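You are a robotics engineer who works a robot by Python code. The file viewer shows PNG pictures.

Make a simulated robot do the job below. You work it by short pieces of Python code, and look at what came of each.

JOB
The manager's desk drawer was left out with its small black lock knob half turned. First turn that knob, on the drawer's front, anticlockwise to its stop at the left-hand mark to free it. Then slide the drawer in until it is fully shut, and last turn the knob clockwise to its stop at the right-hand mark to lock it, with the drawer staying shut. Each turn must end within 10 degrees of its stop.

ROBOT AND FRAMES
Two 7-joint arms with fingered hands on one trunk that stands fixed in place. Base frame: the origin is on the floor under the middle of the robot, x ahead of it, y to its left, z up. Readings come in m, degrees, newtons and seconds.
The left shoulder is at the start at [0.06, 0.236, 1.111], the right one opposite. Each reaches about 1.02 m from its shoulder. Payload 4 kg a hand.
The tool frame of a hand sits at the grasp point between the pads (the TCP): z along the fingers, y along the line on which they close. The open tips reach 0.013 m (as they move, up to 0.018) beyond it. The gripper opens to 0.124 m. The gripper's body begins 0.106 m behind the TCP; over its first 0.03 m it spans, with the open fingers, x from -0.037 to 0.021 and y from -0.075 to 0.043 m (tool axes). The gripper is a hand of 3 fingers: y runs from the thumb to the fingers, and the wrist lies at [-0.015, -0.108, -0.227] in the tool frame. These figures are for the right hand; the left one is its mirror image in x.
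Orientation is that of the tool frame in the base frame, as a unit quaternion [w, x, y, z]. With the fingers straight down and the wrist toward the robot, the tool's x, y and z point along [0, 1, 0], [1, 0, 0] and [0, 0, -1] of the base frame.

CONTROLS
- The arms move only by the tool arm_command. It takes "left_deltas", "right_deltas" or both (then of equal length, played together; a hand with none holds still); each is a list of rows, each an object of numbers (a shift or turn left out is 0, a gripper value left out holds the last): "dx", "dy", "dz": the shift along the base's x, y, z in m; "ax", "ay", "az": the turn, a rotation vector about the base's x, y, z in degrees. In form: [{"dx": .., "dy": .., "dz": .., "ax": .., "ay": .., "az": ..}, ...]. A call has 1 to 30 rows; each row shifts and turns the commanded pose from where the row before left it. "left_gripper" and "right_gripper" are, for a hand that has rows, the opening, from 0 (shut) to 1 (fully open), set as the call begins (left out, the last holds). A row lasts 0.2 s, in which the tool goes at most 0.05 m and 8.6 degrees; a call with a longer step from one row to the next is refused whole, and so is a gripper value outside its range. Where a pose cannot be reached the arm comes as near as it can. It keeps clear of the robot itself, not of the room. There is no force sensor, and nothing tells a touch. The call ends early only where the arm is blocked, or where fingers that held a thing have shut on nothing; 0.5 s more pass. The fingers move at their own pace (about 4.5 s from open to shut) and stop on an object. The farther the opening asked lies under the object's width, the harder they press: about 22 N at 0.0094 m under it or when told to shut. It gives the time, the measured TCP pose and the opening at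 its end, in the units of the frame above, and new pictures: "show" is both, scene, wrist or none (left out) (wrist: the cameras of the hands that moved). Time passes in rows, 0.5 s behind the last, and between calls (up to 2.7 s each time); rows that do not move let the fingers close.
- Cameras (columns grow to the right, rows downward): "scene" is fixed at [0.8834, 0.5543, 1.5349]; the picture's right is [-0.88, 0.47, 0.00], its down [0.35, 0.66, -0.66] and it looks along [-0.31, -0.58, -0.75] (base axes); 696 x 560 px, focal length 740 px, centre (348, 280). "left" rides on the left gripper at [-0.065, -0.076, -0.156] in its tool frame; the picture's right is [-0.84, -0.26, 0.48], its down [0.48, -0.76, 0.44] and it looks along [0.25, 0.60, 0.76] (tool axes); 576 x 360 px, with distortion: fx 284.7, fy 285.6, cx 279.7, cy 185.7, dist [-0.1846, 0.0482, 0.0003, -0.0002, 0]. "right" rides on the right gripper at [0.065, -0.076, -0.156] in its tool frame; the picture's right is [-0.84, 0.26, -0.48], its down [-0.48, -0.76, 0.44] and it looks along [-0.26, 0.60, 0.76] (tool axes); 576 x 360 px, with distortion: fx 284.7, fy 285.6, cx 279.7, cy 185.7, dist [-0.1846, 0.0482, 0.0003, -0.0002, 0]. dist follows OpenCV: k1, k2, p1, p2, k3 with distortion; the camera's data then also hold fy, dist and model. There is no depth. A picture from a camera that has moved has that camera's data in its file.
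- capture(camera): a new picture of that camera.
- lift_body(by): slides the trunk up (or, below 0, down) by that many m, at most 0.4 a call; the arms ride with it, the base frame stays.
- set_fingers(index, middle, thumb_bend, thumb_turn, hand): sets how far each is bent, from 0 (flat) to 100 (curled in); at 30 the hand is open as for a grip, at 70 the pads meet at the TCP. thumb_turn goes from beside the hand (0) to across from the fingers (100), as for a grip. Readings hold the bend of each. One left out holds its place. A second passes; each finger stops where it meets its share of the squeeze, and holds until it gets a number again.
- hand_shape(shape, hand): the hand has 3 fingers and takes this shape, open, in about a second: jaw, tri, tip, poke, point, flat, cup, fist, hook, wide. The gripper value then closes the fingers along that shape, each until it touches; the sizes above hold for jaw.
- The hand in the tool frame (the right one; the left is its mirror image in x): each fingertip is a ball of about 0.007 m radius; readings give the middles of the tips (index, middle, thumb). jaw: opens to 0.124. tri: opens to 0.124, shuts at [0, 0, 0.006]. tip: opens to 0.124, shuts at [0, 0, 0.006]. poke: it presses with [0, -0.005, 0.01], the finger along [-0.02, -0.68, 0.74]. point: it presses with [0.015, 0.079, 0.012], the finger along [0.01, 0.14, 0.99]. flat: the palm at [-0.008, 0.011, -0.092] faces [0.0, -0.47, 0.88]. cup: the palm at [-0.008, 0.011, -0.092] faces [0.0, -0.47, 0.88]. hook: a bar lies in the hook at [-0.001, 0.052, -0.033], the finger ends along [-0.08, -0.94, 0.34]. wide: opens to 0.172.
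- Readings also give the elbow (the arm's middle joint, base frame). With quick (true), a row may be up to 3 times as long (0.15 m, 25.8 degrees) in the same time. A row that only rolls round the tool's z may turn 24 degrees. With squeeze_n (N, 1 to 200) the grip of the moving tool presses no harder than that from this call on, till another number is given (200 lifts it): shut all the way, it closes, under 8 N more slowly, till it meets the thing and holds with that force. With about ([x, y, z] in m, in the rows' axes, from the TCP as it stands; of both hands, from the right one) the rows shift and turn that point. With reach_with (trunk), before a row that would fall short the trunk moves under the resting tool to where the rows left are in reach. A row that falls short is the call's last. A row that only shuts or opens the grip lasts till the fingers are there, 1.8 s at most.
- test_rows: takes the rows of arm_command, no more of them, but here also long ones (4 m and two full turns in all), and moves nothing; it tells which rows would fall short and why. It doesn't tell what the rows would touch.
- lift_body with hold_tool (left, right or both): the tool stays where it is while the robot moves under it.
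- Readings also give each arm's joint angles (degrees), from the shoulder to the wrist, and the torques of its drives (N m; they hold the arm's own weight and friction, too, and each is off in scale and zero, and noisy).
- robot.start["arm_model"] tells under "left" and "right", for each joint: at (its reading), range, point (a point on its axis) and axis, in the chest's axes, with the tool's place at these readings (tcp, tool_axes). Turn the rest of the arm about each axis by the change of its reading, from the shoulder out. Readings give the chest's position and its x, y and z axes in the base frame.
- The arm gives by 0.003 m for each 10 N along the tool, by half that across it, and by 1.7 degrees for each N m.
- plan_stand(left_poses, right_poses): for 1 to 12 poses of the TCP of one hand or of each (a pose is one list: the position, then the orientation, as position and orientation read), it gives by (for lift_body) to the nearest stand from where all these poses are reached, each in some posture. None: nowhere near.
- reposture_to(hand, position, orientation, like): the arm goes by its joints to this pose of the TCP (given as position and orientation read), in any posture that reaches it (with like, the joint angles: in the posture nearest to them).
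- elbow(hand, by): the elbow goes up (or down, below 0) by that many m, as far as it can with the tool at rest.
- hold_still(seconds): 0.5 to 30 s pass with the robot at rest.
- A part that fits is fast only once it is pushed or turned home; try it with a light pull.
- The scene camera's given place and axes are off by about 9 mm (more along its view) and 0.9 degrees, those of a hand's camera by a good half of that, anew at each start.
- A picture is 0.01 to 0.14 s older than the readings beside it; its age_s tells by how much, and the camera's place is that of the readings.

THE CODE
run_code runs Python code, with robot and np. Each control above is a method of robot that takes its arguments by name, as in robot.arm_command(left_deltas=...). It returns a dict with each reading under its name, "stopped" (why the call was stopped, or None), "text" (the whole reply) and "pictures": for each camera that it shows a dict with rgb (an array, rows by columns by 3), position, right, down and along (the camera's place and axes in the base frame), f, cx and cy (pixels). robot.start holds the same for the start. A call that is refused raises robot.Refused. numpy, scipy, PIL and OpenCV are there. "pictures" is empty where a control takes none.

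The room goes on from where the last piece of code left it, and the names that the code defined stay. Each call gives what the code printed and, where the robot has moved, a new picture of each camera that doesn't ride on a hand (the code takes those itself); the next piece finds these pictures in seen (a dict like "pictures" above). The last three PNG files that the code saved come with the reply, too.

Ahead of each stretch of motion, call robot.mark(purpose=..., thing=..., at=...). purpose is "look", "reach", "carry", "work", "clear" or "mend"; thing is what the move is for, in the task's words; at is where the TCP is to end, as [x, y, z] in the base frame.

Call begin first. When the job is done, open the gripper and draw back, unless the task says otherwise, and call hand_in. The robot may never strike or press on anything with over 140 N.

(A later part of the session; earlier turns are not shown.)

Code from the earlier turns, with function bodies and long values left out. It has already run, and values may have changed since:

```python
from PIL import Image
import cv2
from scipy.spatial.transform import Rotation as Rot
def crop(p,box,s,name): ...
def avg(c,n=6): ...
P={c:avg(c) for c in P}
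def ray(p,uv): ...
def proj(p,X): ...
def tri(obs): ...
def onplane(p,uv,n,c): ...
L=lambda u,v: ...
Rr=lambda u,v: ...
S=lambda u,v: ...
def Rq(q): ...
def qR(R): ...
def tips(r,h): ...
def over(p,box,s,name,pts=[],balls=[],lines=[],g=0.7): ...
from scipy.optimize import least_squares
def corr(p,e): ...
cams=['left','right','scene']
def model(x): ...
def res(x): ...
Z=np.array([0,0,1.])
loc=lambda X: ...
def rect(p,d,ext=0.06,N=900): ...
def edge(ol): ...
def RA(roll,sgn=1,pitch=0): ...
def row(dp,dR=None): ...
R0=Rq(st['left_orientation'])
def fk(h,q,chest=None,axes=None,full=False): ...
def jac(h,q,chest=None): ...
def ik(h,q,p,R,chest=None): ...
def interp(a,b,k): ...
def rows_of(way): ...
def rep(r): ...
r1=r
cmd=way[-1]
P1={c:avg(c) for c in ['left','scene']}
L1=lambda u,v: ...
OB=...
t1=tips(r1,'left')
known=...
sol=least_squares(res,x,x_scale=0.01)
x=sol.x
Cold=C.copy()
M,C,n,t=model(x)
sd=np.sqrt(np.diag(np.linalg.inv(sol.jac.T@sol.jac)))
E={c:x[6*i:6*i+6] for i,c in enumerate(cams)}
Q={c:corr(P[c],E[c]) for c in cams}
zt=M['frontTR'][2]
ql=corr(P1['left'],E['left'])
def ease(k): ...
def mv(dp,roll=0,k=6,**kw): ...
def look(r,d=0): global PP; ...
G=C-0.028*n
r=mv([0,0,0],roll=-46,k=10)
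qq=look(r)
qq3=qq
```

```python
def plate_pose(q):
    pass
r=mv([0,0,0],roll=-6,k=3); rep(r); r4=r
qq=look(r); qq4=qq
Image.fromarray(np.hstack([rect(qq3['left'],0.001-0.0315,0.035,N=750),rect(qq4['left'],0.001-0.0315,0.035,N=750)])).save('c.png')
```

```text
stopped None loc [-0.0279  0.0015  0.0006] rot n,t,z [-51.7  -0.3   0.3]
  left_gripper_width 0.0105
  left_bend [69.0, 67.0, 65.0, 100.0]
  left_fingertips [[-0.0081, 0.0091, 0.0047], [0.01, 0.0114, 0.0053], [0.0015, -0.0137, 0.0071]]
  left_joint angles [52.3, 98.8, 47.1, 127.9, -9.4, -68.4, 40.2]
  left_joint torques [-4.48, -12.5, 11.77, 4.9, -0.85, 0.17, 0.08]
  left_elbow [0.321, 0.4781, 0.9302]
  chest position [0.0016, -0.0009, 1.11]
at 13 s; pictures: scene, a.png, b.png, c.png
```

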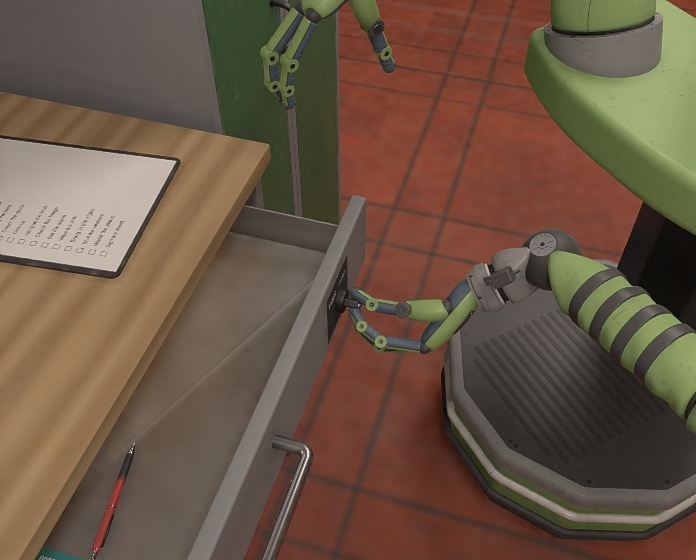

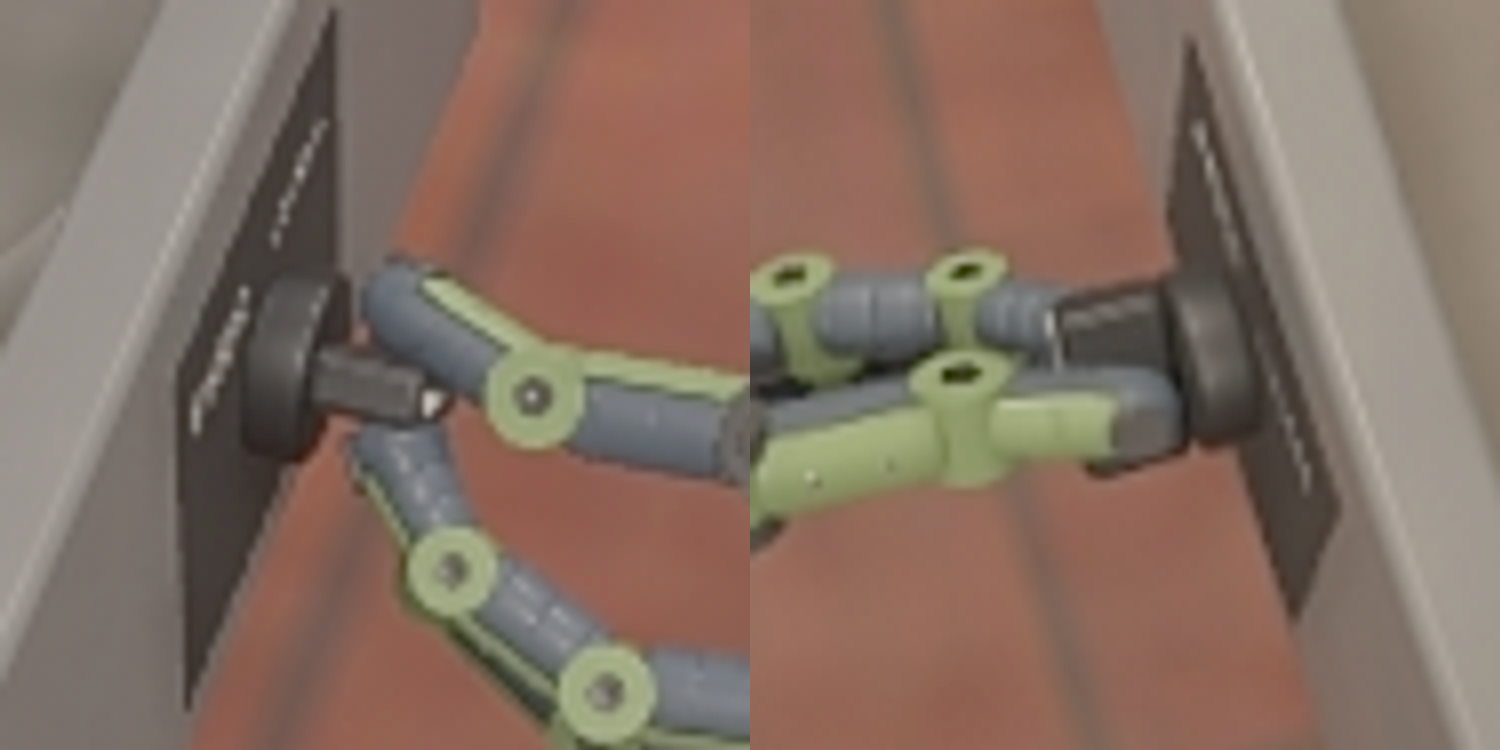

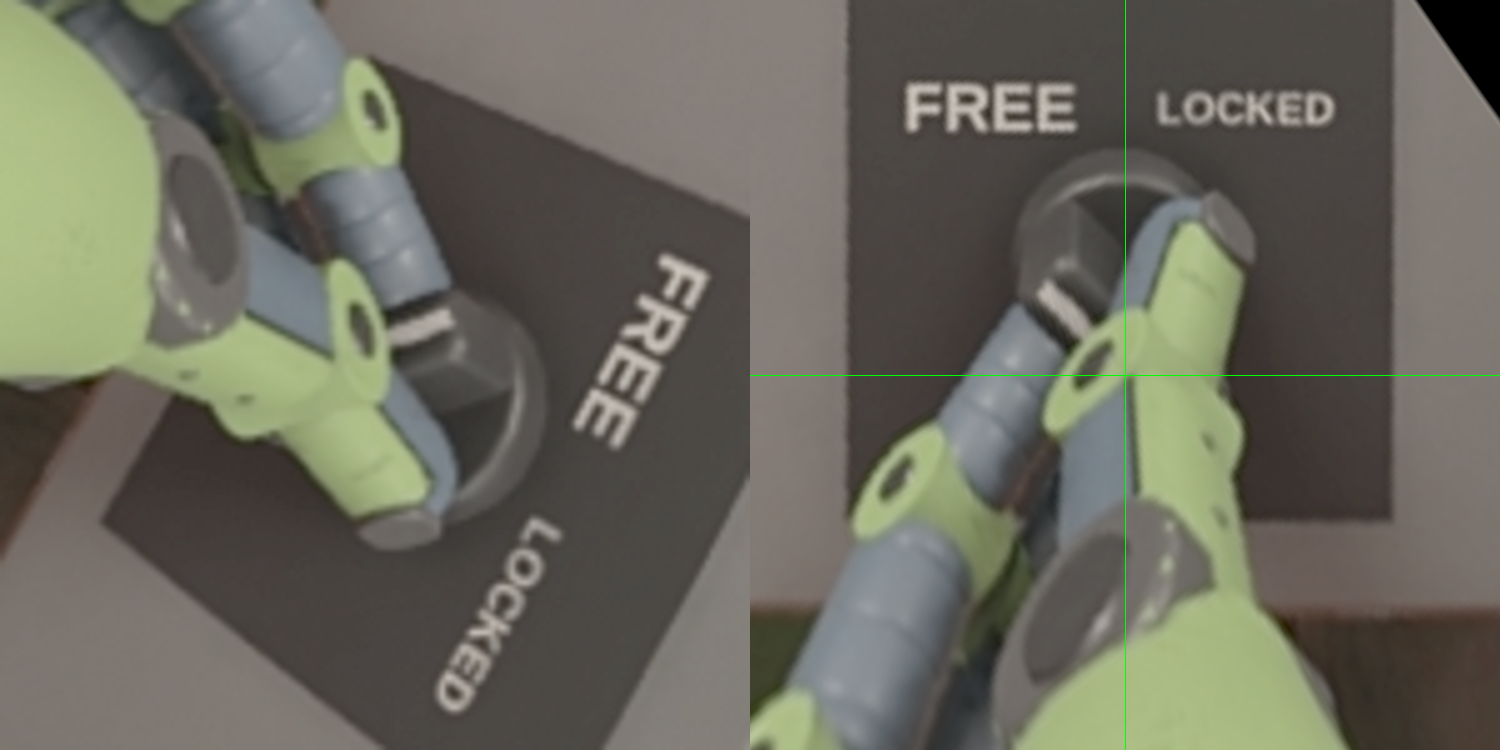

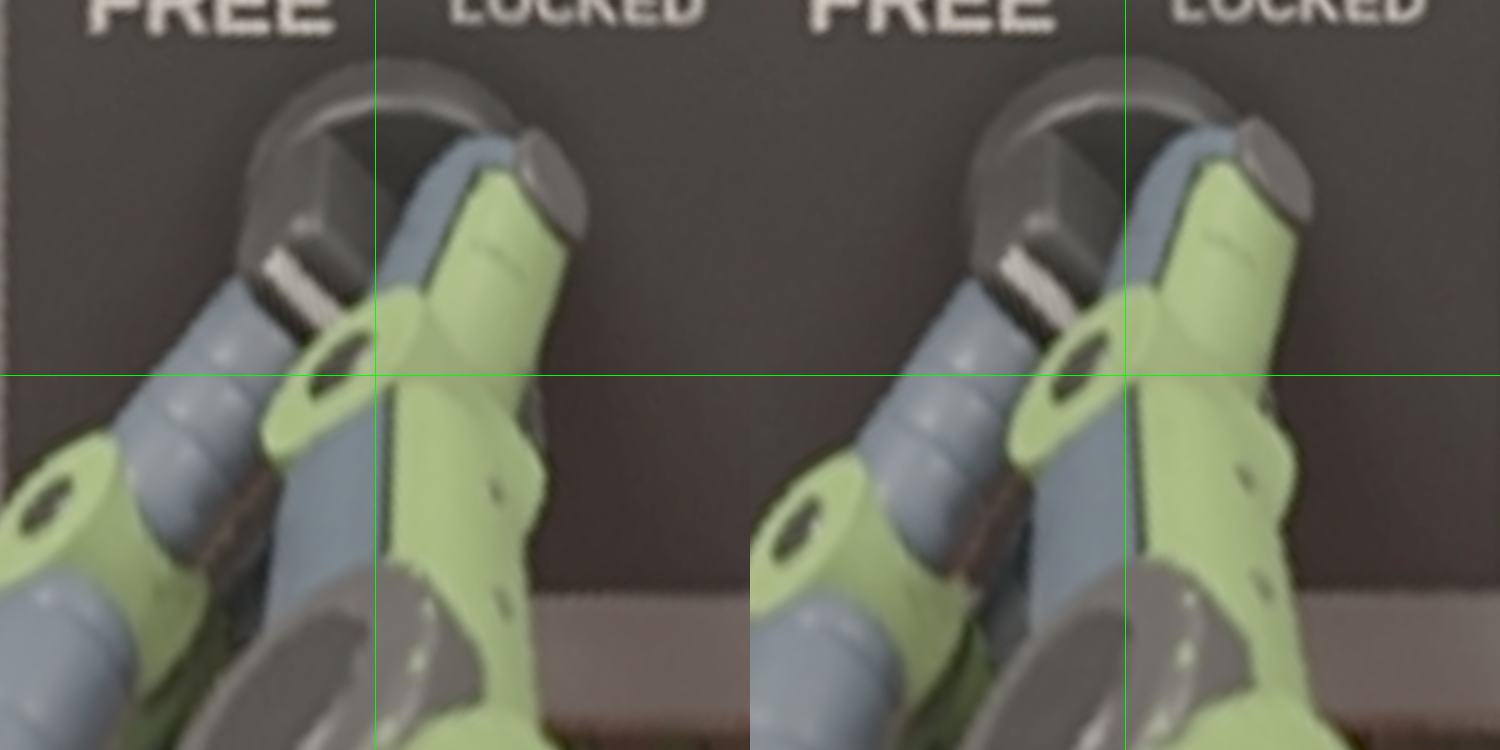

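```python
print([loc(onplane(Q['left'],uv,Z,0)) for uv in [(1050/2,450/2),(1059/2,451/2),(629/2,358/2)]])
print('desk top edge',edge([(Q['scene'],(269,145)),(Q['right'],(590/2,525/2)),(Q['right'],(357/2,2/2)),(Q['left'],(396/2,117/2)),(Q['left'],(1100/2,41/2))]))
print('desk corner',loc(onplane(Q['scene'],(269,144),Z,C[2]+0.103)))
over(Q['right'],(150,220,330,360),7,'r.png',g=0.5)
over(Q['scene'],(210,120,380,260),7,'s.png',g=0.6)
over(qq['left'],(0,0,576,360),2,'l.png')
```

```text
[array([ 0.1782, -0.1548, -0.7916]), array([ 0.1802, -0.1702, -0.7916]), array([ 0.1836,  0.8206, -0.7916])]
desk top edge (array([0.1498, 0.1033]), array([-0.0015,  0.0012,  0.0007, -0.002 ,  0.0015]))
desk corner [ 0.1525 -0.1599  0.103 ]
at 13 s; pictures: r.png, s.png, l.png
```

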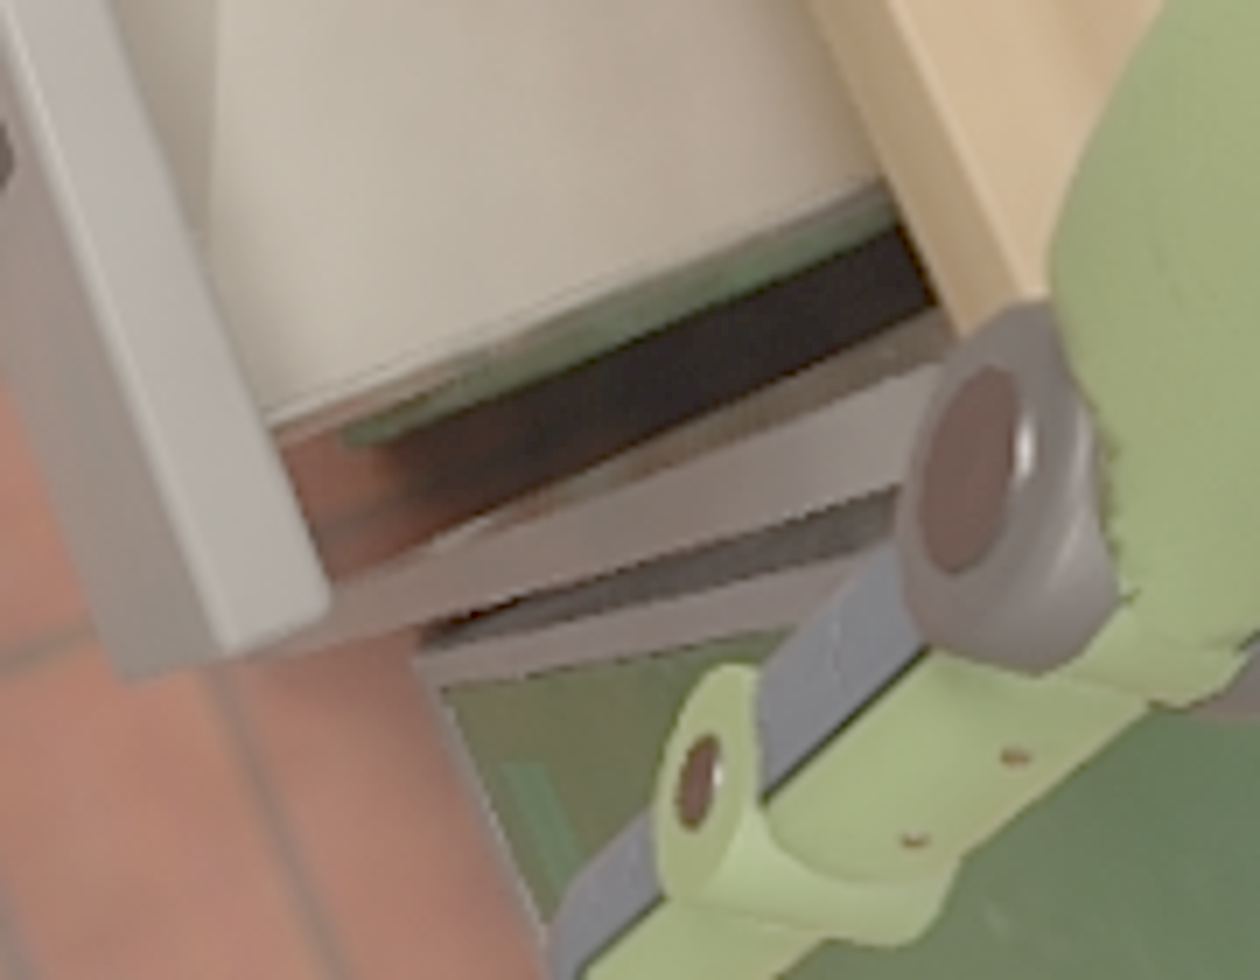

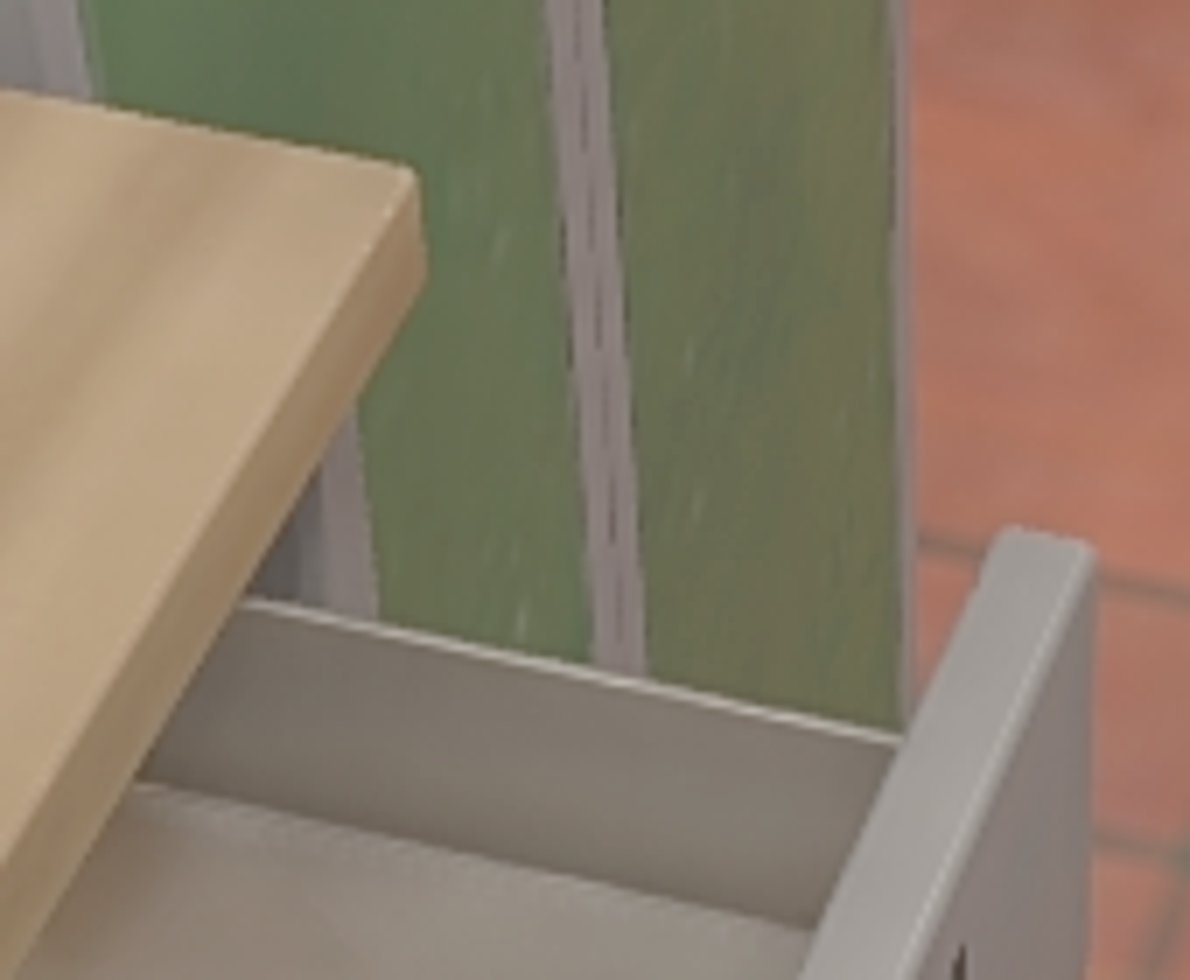

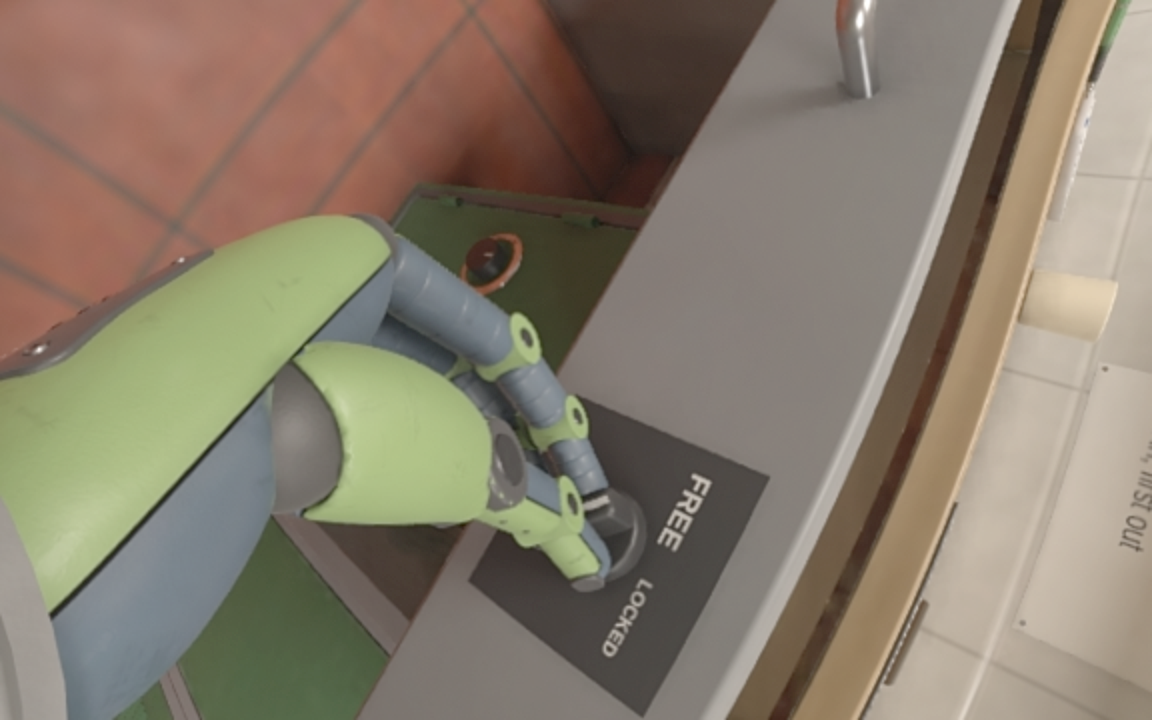

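```python
robot.mark(purpose='work',thing='drawer: slide it in until shut',at=[float(v) for v in G+0.155*n])
r=mv(0.14*n,roll=3,k=16); rep(r); r5=r
qq=look(r,0.14); qq5=qq
def tcpc(p):
    B=np.c_[p['right'],p['down'],p['along']]; B0=R0.T@np.c_[P['left']['right'],P['left']['down'],P['left']['along']]
    R=B@B0.T; return p['position']-R@[-0.065,-0.076,-0.156]
print(loc(tcpc(PP['left'])))
```

```text
stopped None loc [ 0.1103 -0.0002  0.0009] rot n,t,z [-49.1   0.1   0.3]
  left_gripper_width 0.0106
  left_bend [69.0, 67.0, 65.0, 100.0]
  left_fingertips [[-0.0081, 0.0091, 0.0047], [0.01, 0.0114, 0.0053], [0.0005, -0.013, 0.008]]
  left_joint angles [34.1, 103.0, 54.0, 107.3, -2.1, -65.2, 39.6]
  left_joint torques [-6.41, -15.86, 16.01, 3.63, -1.4, 0.01, 0.14]
  left_elbow [0.3956, 0.3736, 0.9406]
  chest position [0.002, -0.0014, 1.1095]
[ 0.1117 -0.0004  0.0004]
at 16 s; pictures: scene, a.png, b.png
```

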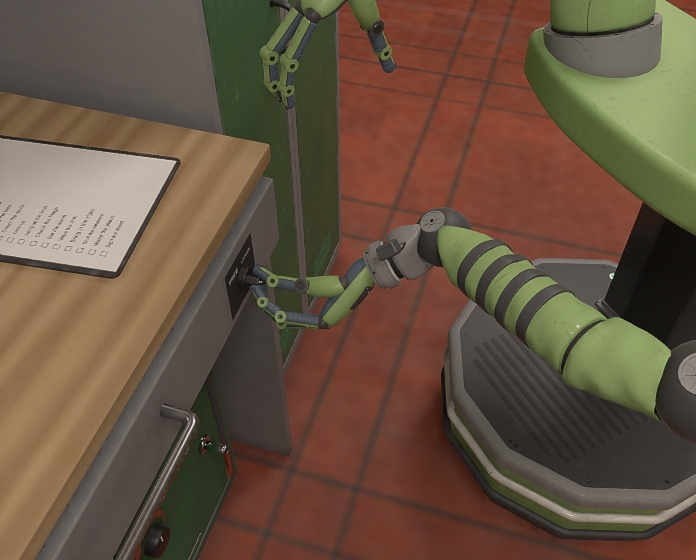

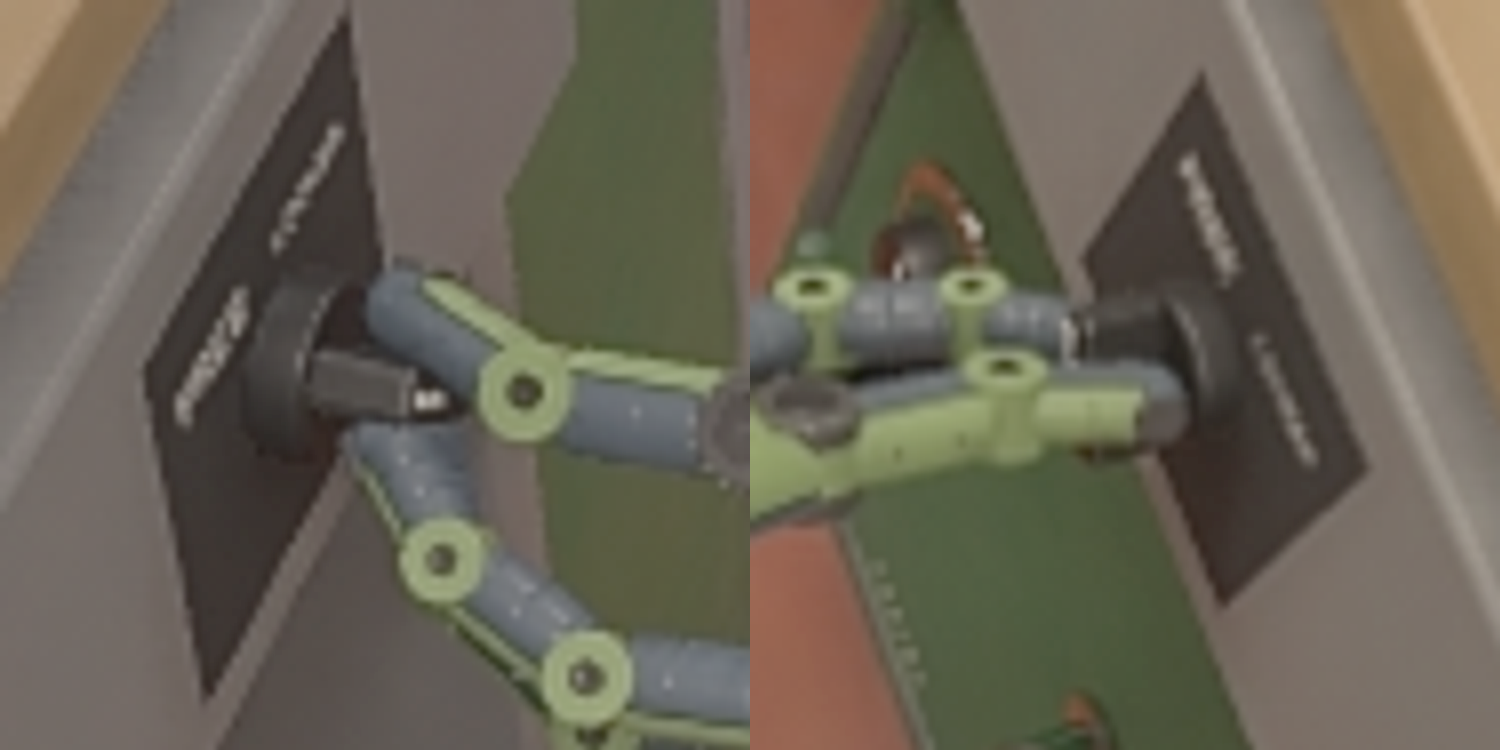

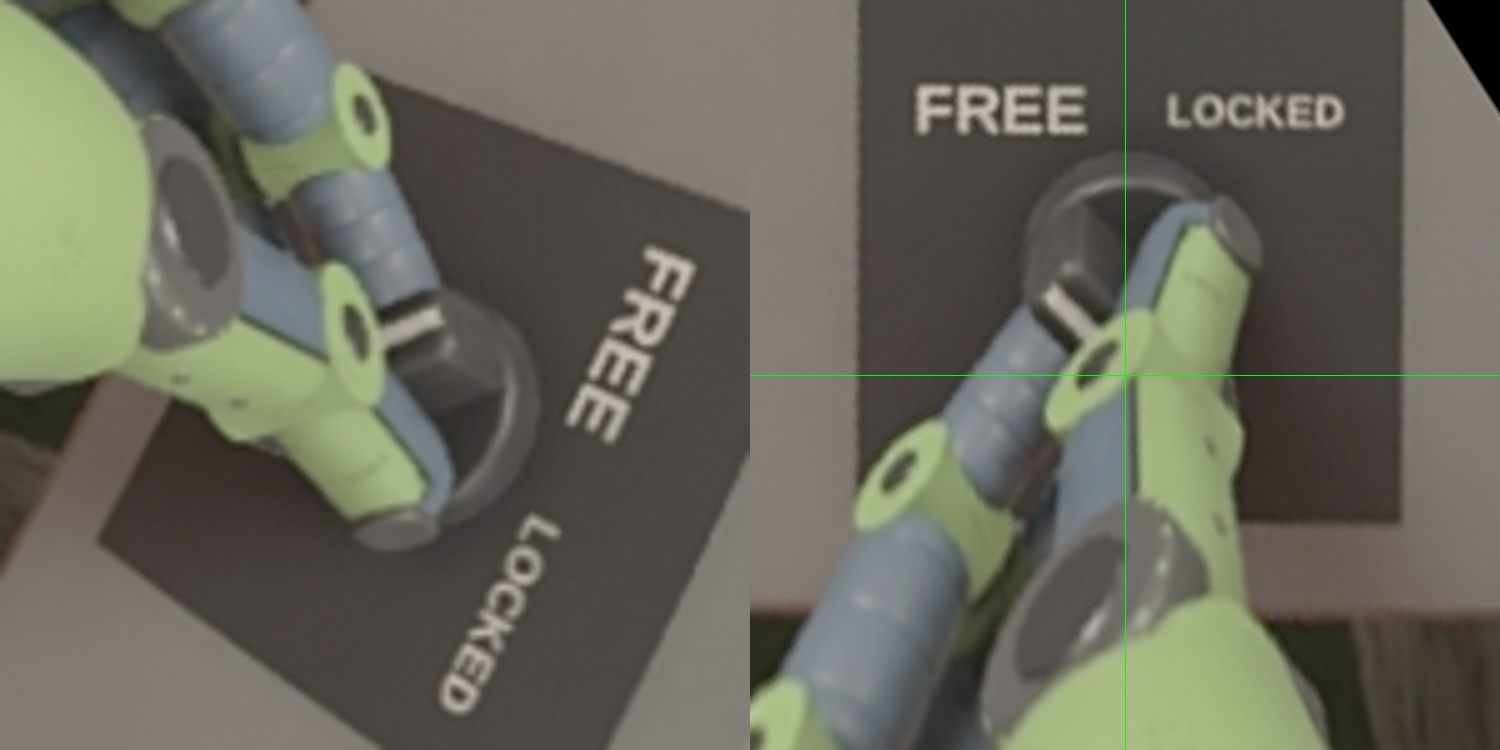

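```python
from scipy.ndimage import map_coordinates
def drawer_d(q,lo,hi):
    # slide the plate's outline along n and score its edge contrast
    g=q['rgb'].astype(float).mean(2); w=x[22]; out=[]
    ds=np.arange(lo,hi,0.0001)
    a=np.linspace(-0.038,0.038,60); b=np.linspace(0.02,0.04,30)
    for d in ds:
        def s(T,ZZ):
            uv=proj(q,C+d*n+T[:,None]*t+ZZ[:,None]*Z)-0.5; return uv
        uv=np.vstack([s(a,a*0+w),s(a*0+w,a)])
        sg=np.sign((proj(q,C+(d+.01)*n)-proj(q,C+d*n))[0,0])
        f=lambda du: map_coordinates(g,[uv[:,1],uv[:,0]+du],order=1)
        out.append((f(sg*0.9)-f(-sg*0.9)).mean())
    return ds[np.argmax(out)]
for c in ['scene','right']:
    print(c,drawer_d(Q[c],-0.01,0.01),drawer_d(qq4[c],-0.01,0.01),drawer_d(qq5[c],0.13,0.15))
over(qq['scene'],(220,130,320,470),4,'s.png',g=0.6)
print([loc(onplane(qq['scene'],uv,Z,0)) for uv in [(290.5,456),(292,450)]])
for tt in (-0.14,-0.15,-0.16): print(loc(onplane(qq['scene'],(270.5,262),t,C@t+tt)))
over(qq['right'],(130,200,330,360),6,'r.png',g=0.6)
```

```text
scene 9.999999999993868e-05 0.0007999999999999344 0.139199999999999
right 0.005399999999999907 0.006699999999999899 0.1498999999999978
[array([ 0.1693, -0.1477, -0.7916]), array([ 0.1712, -0.1631, -0.7916])]
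[ 0.161  -0.14   -0.1232]
[ 0.1659 -0.15   -0.135 ]
[ 0.1707 -0.16   -0.1469]
at 16 s; pictures: s.png, r.png
```

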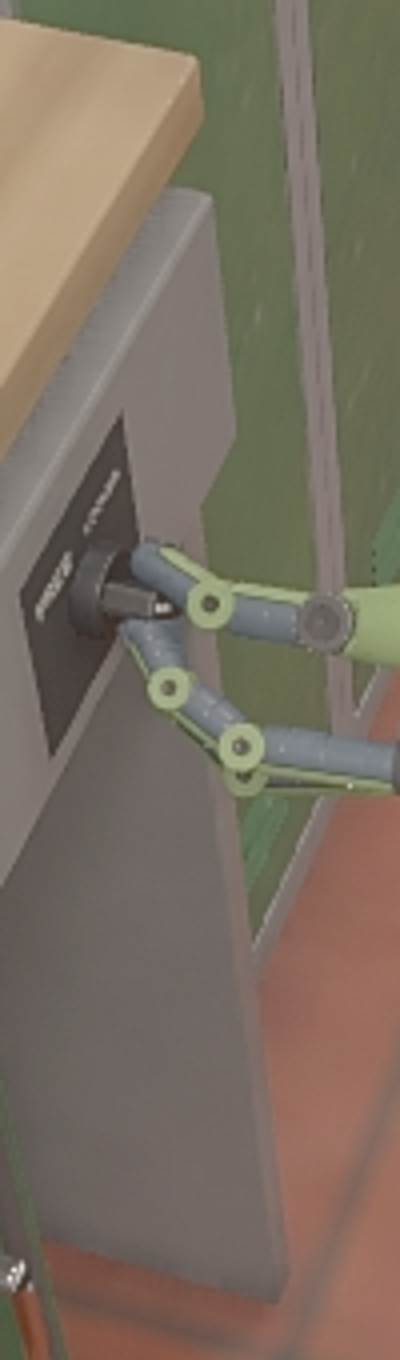

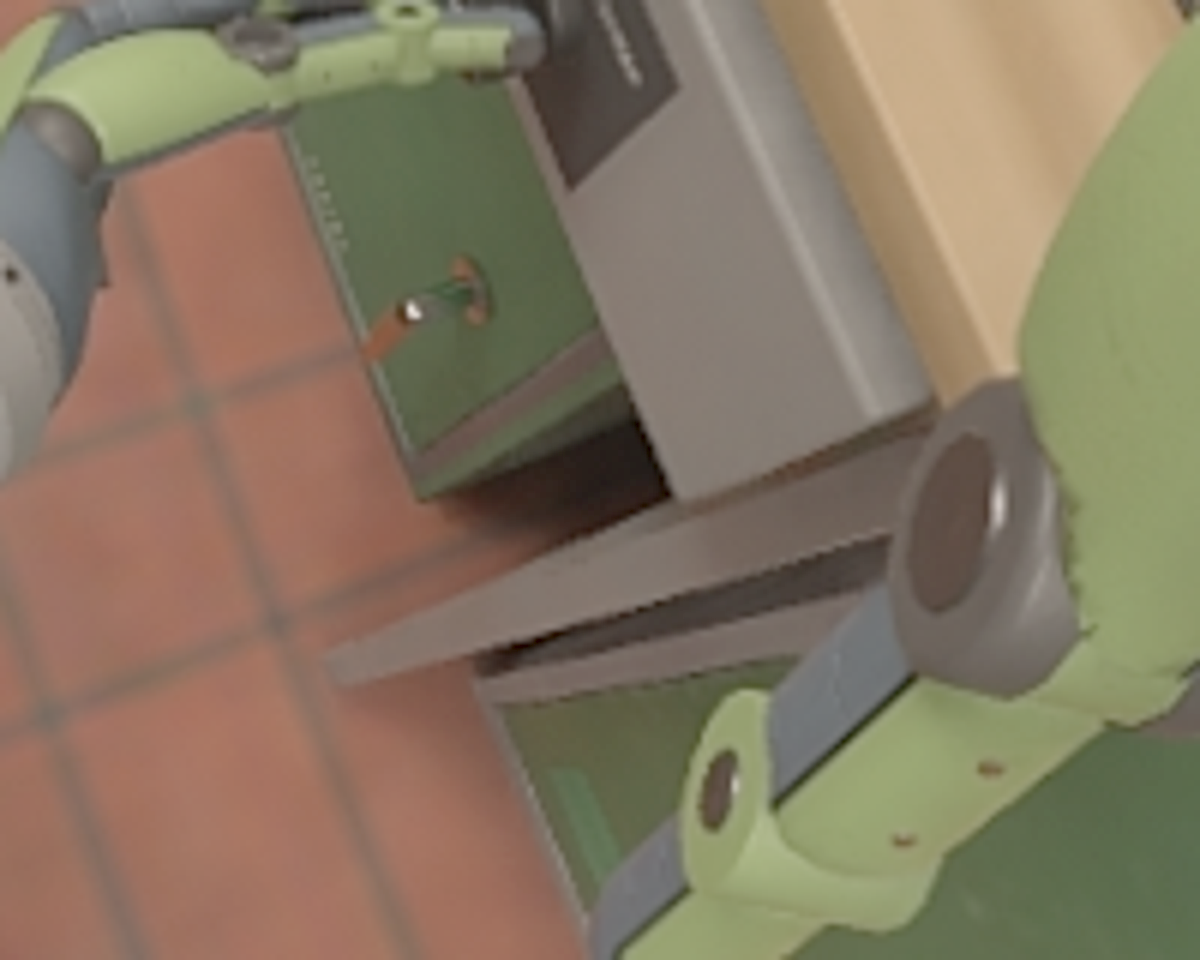

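```python
r=mv(0.016*n,k=5); rep(r); r6=r
qq=look(r,0.152); qq6=qq
print(loc(tcpc(PP['left'])),drawer_d(qq['scene'],0.14,0.165))
```

```text
stopped None loc [0.1213 0.0011 0.0016] rot n,t,z [-49.    0.3   0.1]
  left_gripper_width 0.011
  left_bend [69.0, 68.0, 65.0, 100.0]
  left_fingertips [[-0.0081, 0.0091, 0.0047], [0.01, 0.0114, 0.0053], [0.0005, -0.013, 0.008]]
  left_joint angles [32.5, 103.5, 54.5, 105.0, -1.5, -64.4, 39.6]
  left_joint torques [-8.03, -15.32, 18.32, 0.31, -1.64, 0.64, 0.02]
  left_elbow [0.3991, 0.3637, 0.9401]
  chest position [0.0006, 0.001, 1.11]
[ 0.1226 -0.0005 -0.0006] 0.14959999999999896
at 18 s; pictures: scene, a.png, b.png
```

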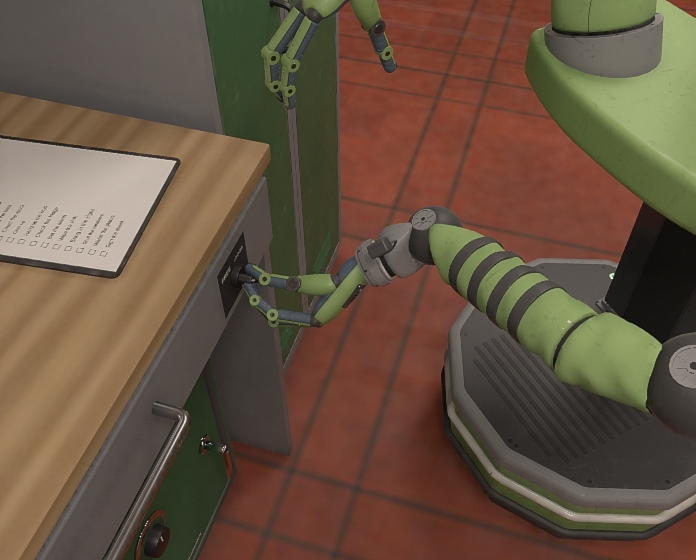

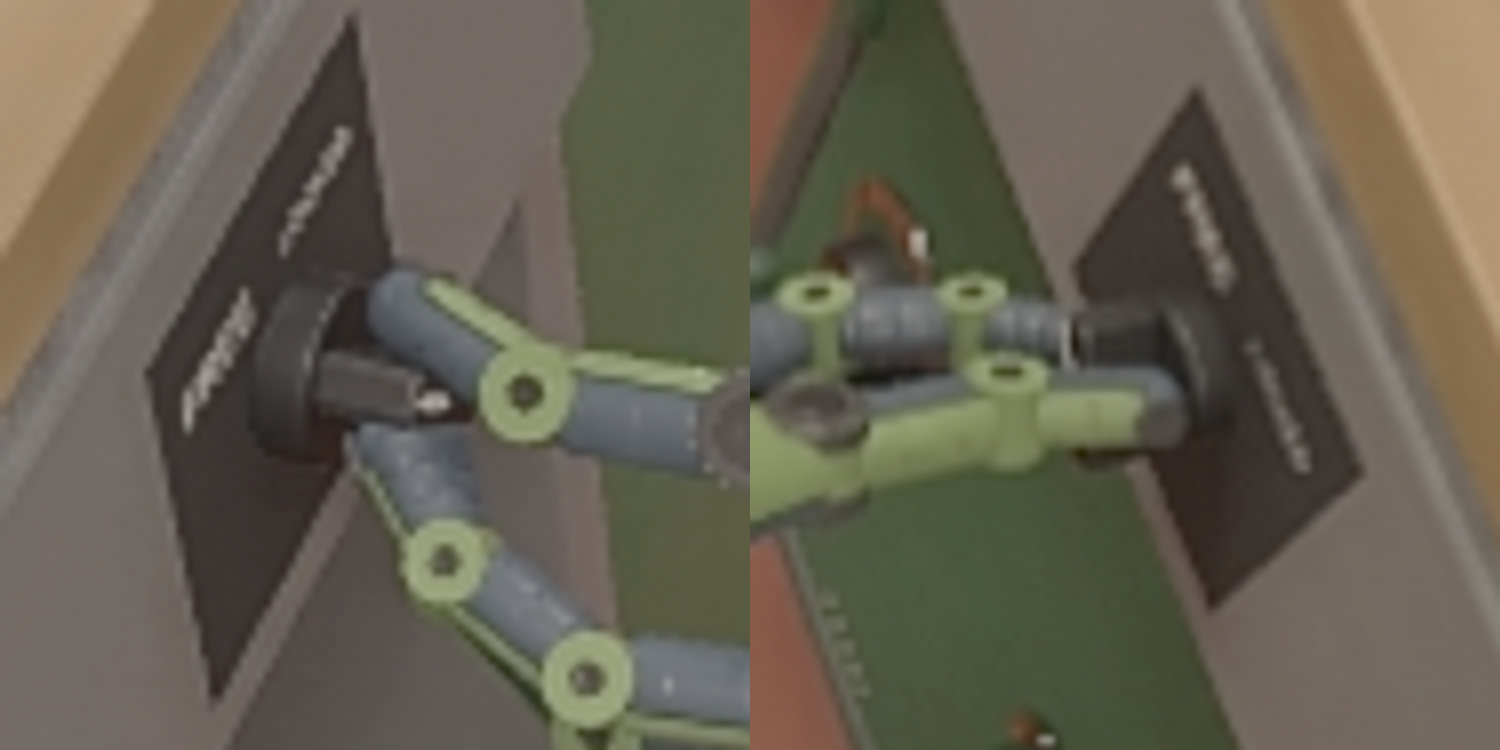

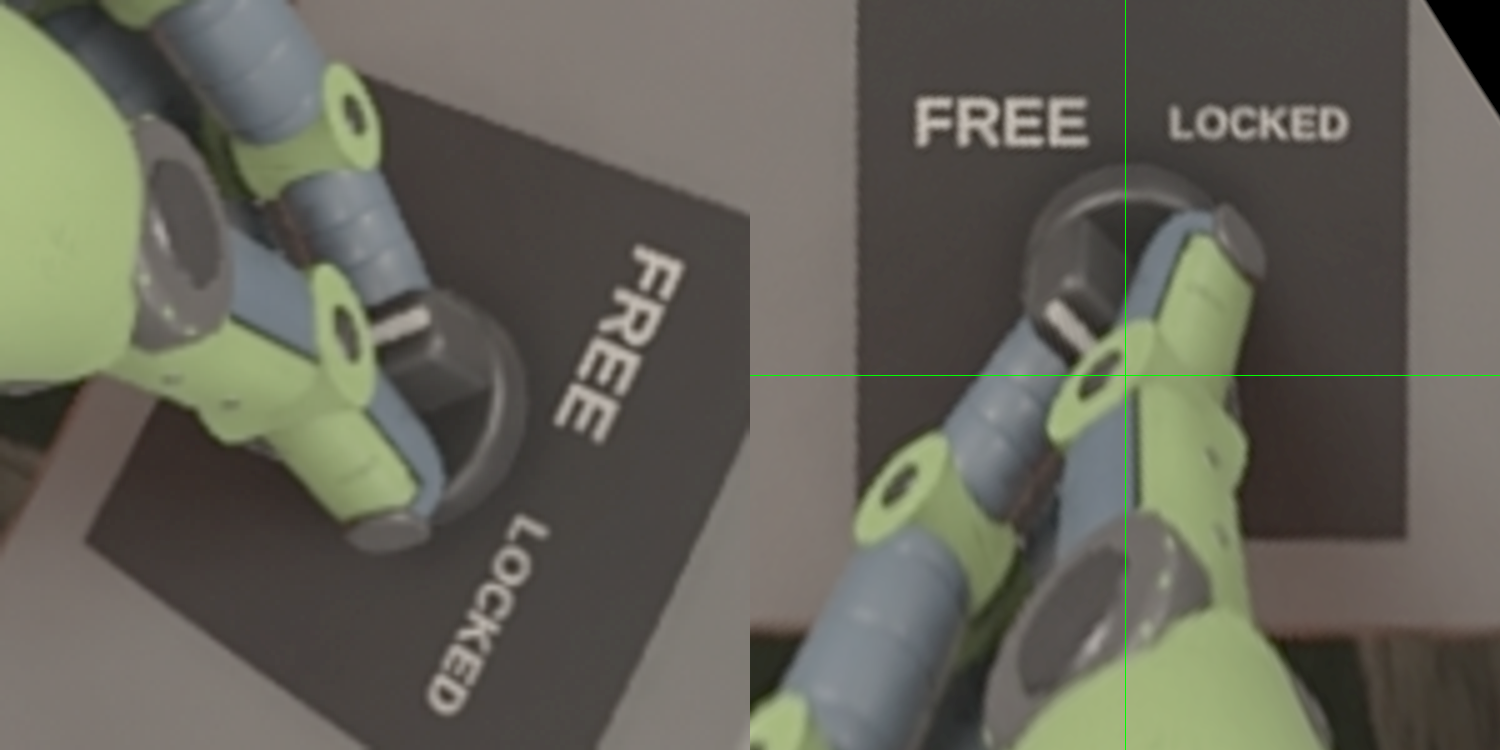

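```python
J=jac('left',r6['left_joint angles'])
dt=np.array(r6['left_joint torques'])-np.array(r5['left_joint torques'])
F=np.linalg.lstsq(J[:3].T,dt,rcond=None)[0]; print('dF n,t,z',F@n,F@t,F[2])
def strip(p,d,t0,t1,z0=-0.07,z1=0.12,s=5000):
    T,ZZ=np.meshgrid(np.arange(t0,t1,-1/s),np.arange(z1,z0,-1/s))
    X=C+d*n+T.reshape(-1,1)*t+ZZ.reshape(-1,1)*Z
    uv=(proj(p,X)-0.5).astype(np.float32).reshape(*T.shape,2)
    im=cv2.remap(p['rgb'],uv[...,0],uv[...,1],cv2.INTER_CUBIC)
    return ((im/255.)**0.7*255).astype(np.uint8)
Image.fromarray(np.hstack([strip(qq[c],0.1496,0.1,0.02) for c in ['scene','left','right']])).save('c.png')
over(qq['left'],(0,0,576,360),2,'l.png')
over(qq['right'],(130,200,330,360),6,'r.png',g=0.6)
print(robot.test_rows(left_deltas=[row(-0.002*n*w,Rot.from_rotvec(np.radians(100*w)*n).as_matrix()) for w in ease(16)])['text'])
```

```text
dF n,t,z 16.360923942152006 2.875081649633018 -3.7417397511629282
every row is in reach
left fingertips at the last pose, as now bent (base frame): [[0.696, -0.102, 0.804], [0.706, -0.091, 0.794], [0.693, -0.109, 0.781]]
at 18 s; pictures: scene, c.png, l.png, r.png
```

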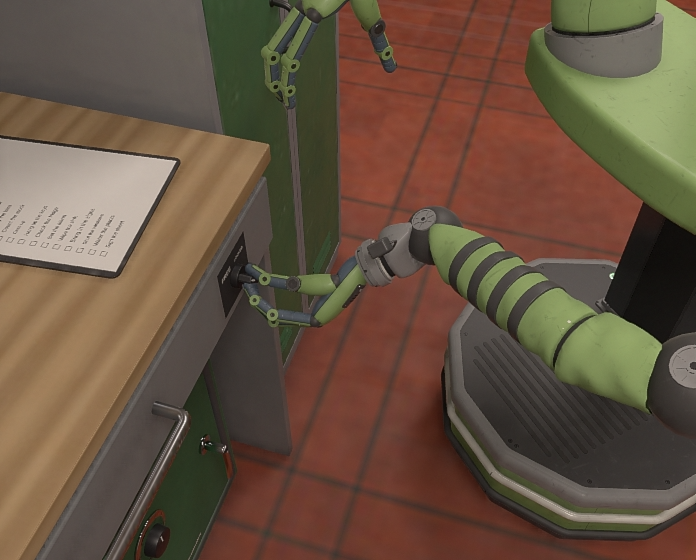

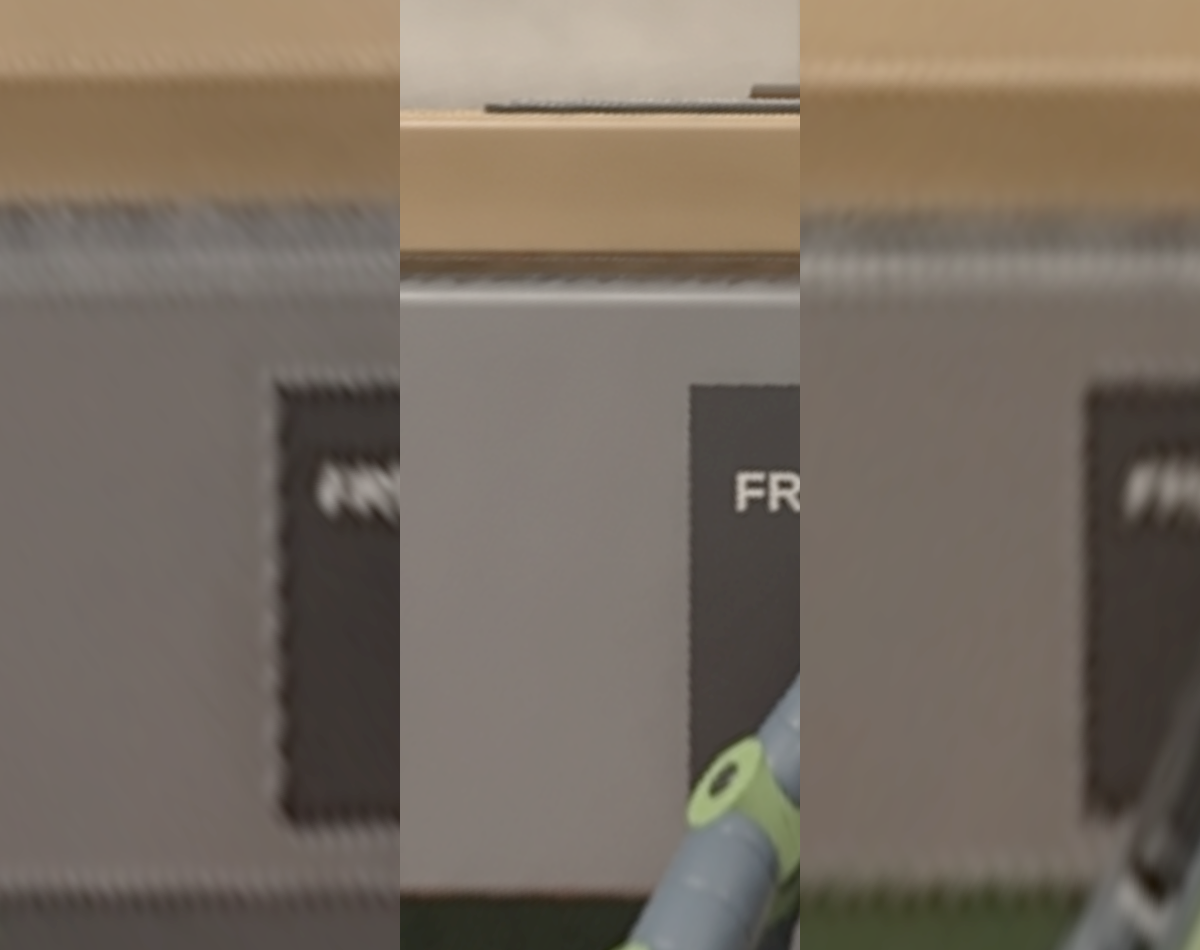

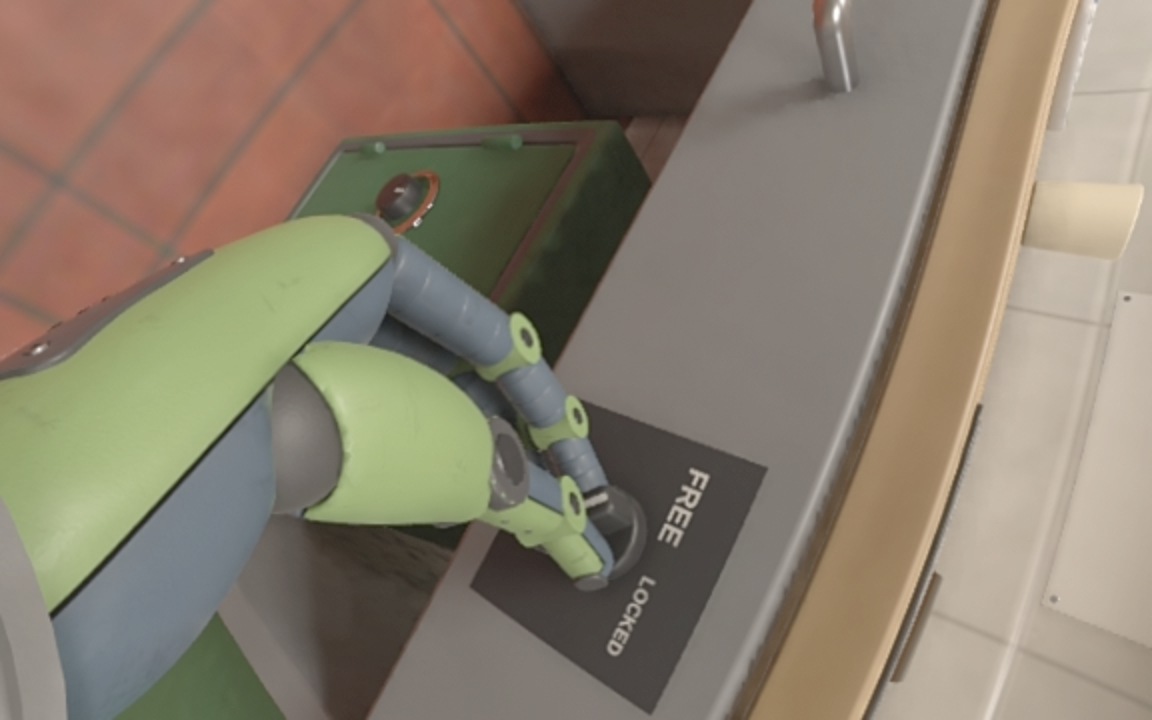

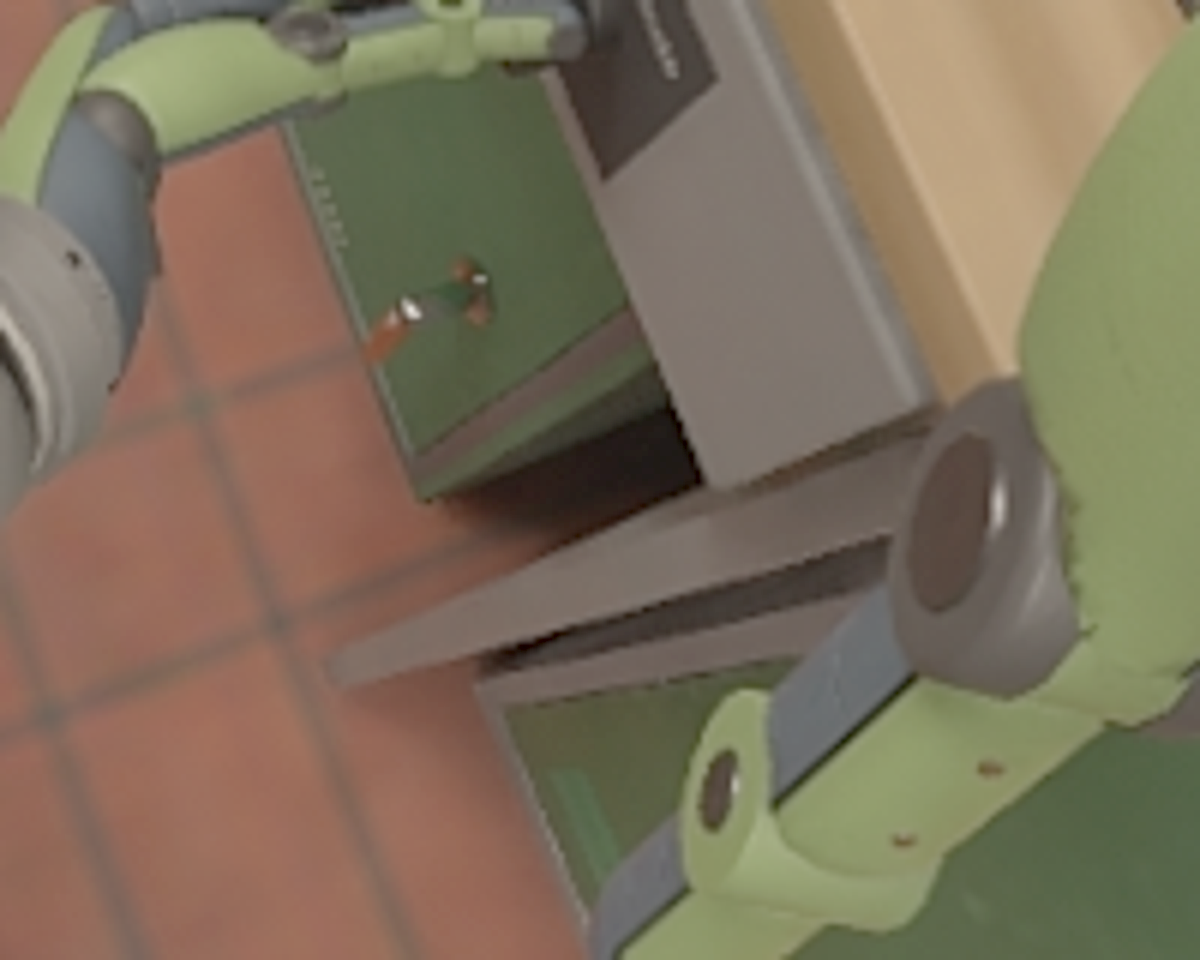

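```python
R2=lambda u,v:(130+u/6,200+v/6)
for nm,uv in [('outer',R2(880,537)),('outer',R2(700,592)),('outer',R2(500,652)),('inner',R2(690,490)),('inner',R2(560,548)),('frontend',R2(717,492))]:
    print(nm,loc(onplane(qq['right'],uv,n,C@n+(0.172 if nm!='frontend' else 0.151))))
print('floor',[loc(onplane(qq['right'],uv,Z,0)) for uv in [R2(325,655),R2(338,690)]])
V=lambda nn,tt,z0,z1:[C+nn*n+tt*t+z*Z for z in (z0,z1)]
over(qq['scene'],(245,135,290,275),10,'s.png',g=0.7)
```

```text
outer [ 0.172  -0.1696 -0.0164]
outer [ 0.172  -0.1699 -0.1476]
outer [ 0.172  -0.1713 -0.3893]
inner [ 0.172  -0.1366 -0.1217]
inner [ 0.172  -0.1378 -0.26  ]
frontend [ 0.151  -0.1398 -0.0577]
floor [array([ 0.1809, -0.1455, -0.7916]), array([ 0.1804, -0.1699, -0.7916])]
at 18 s; pictures: s.png
```

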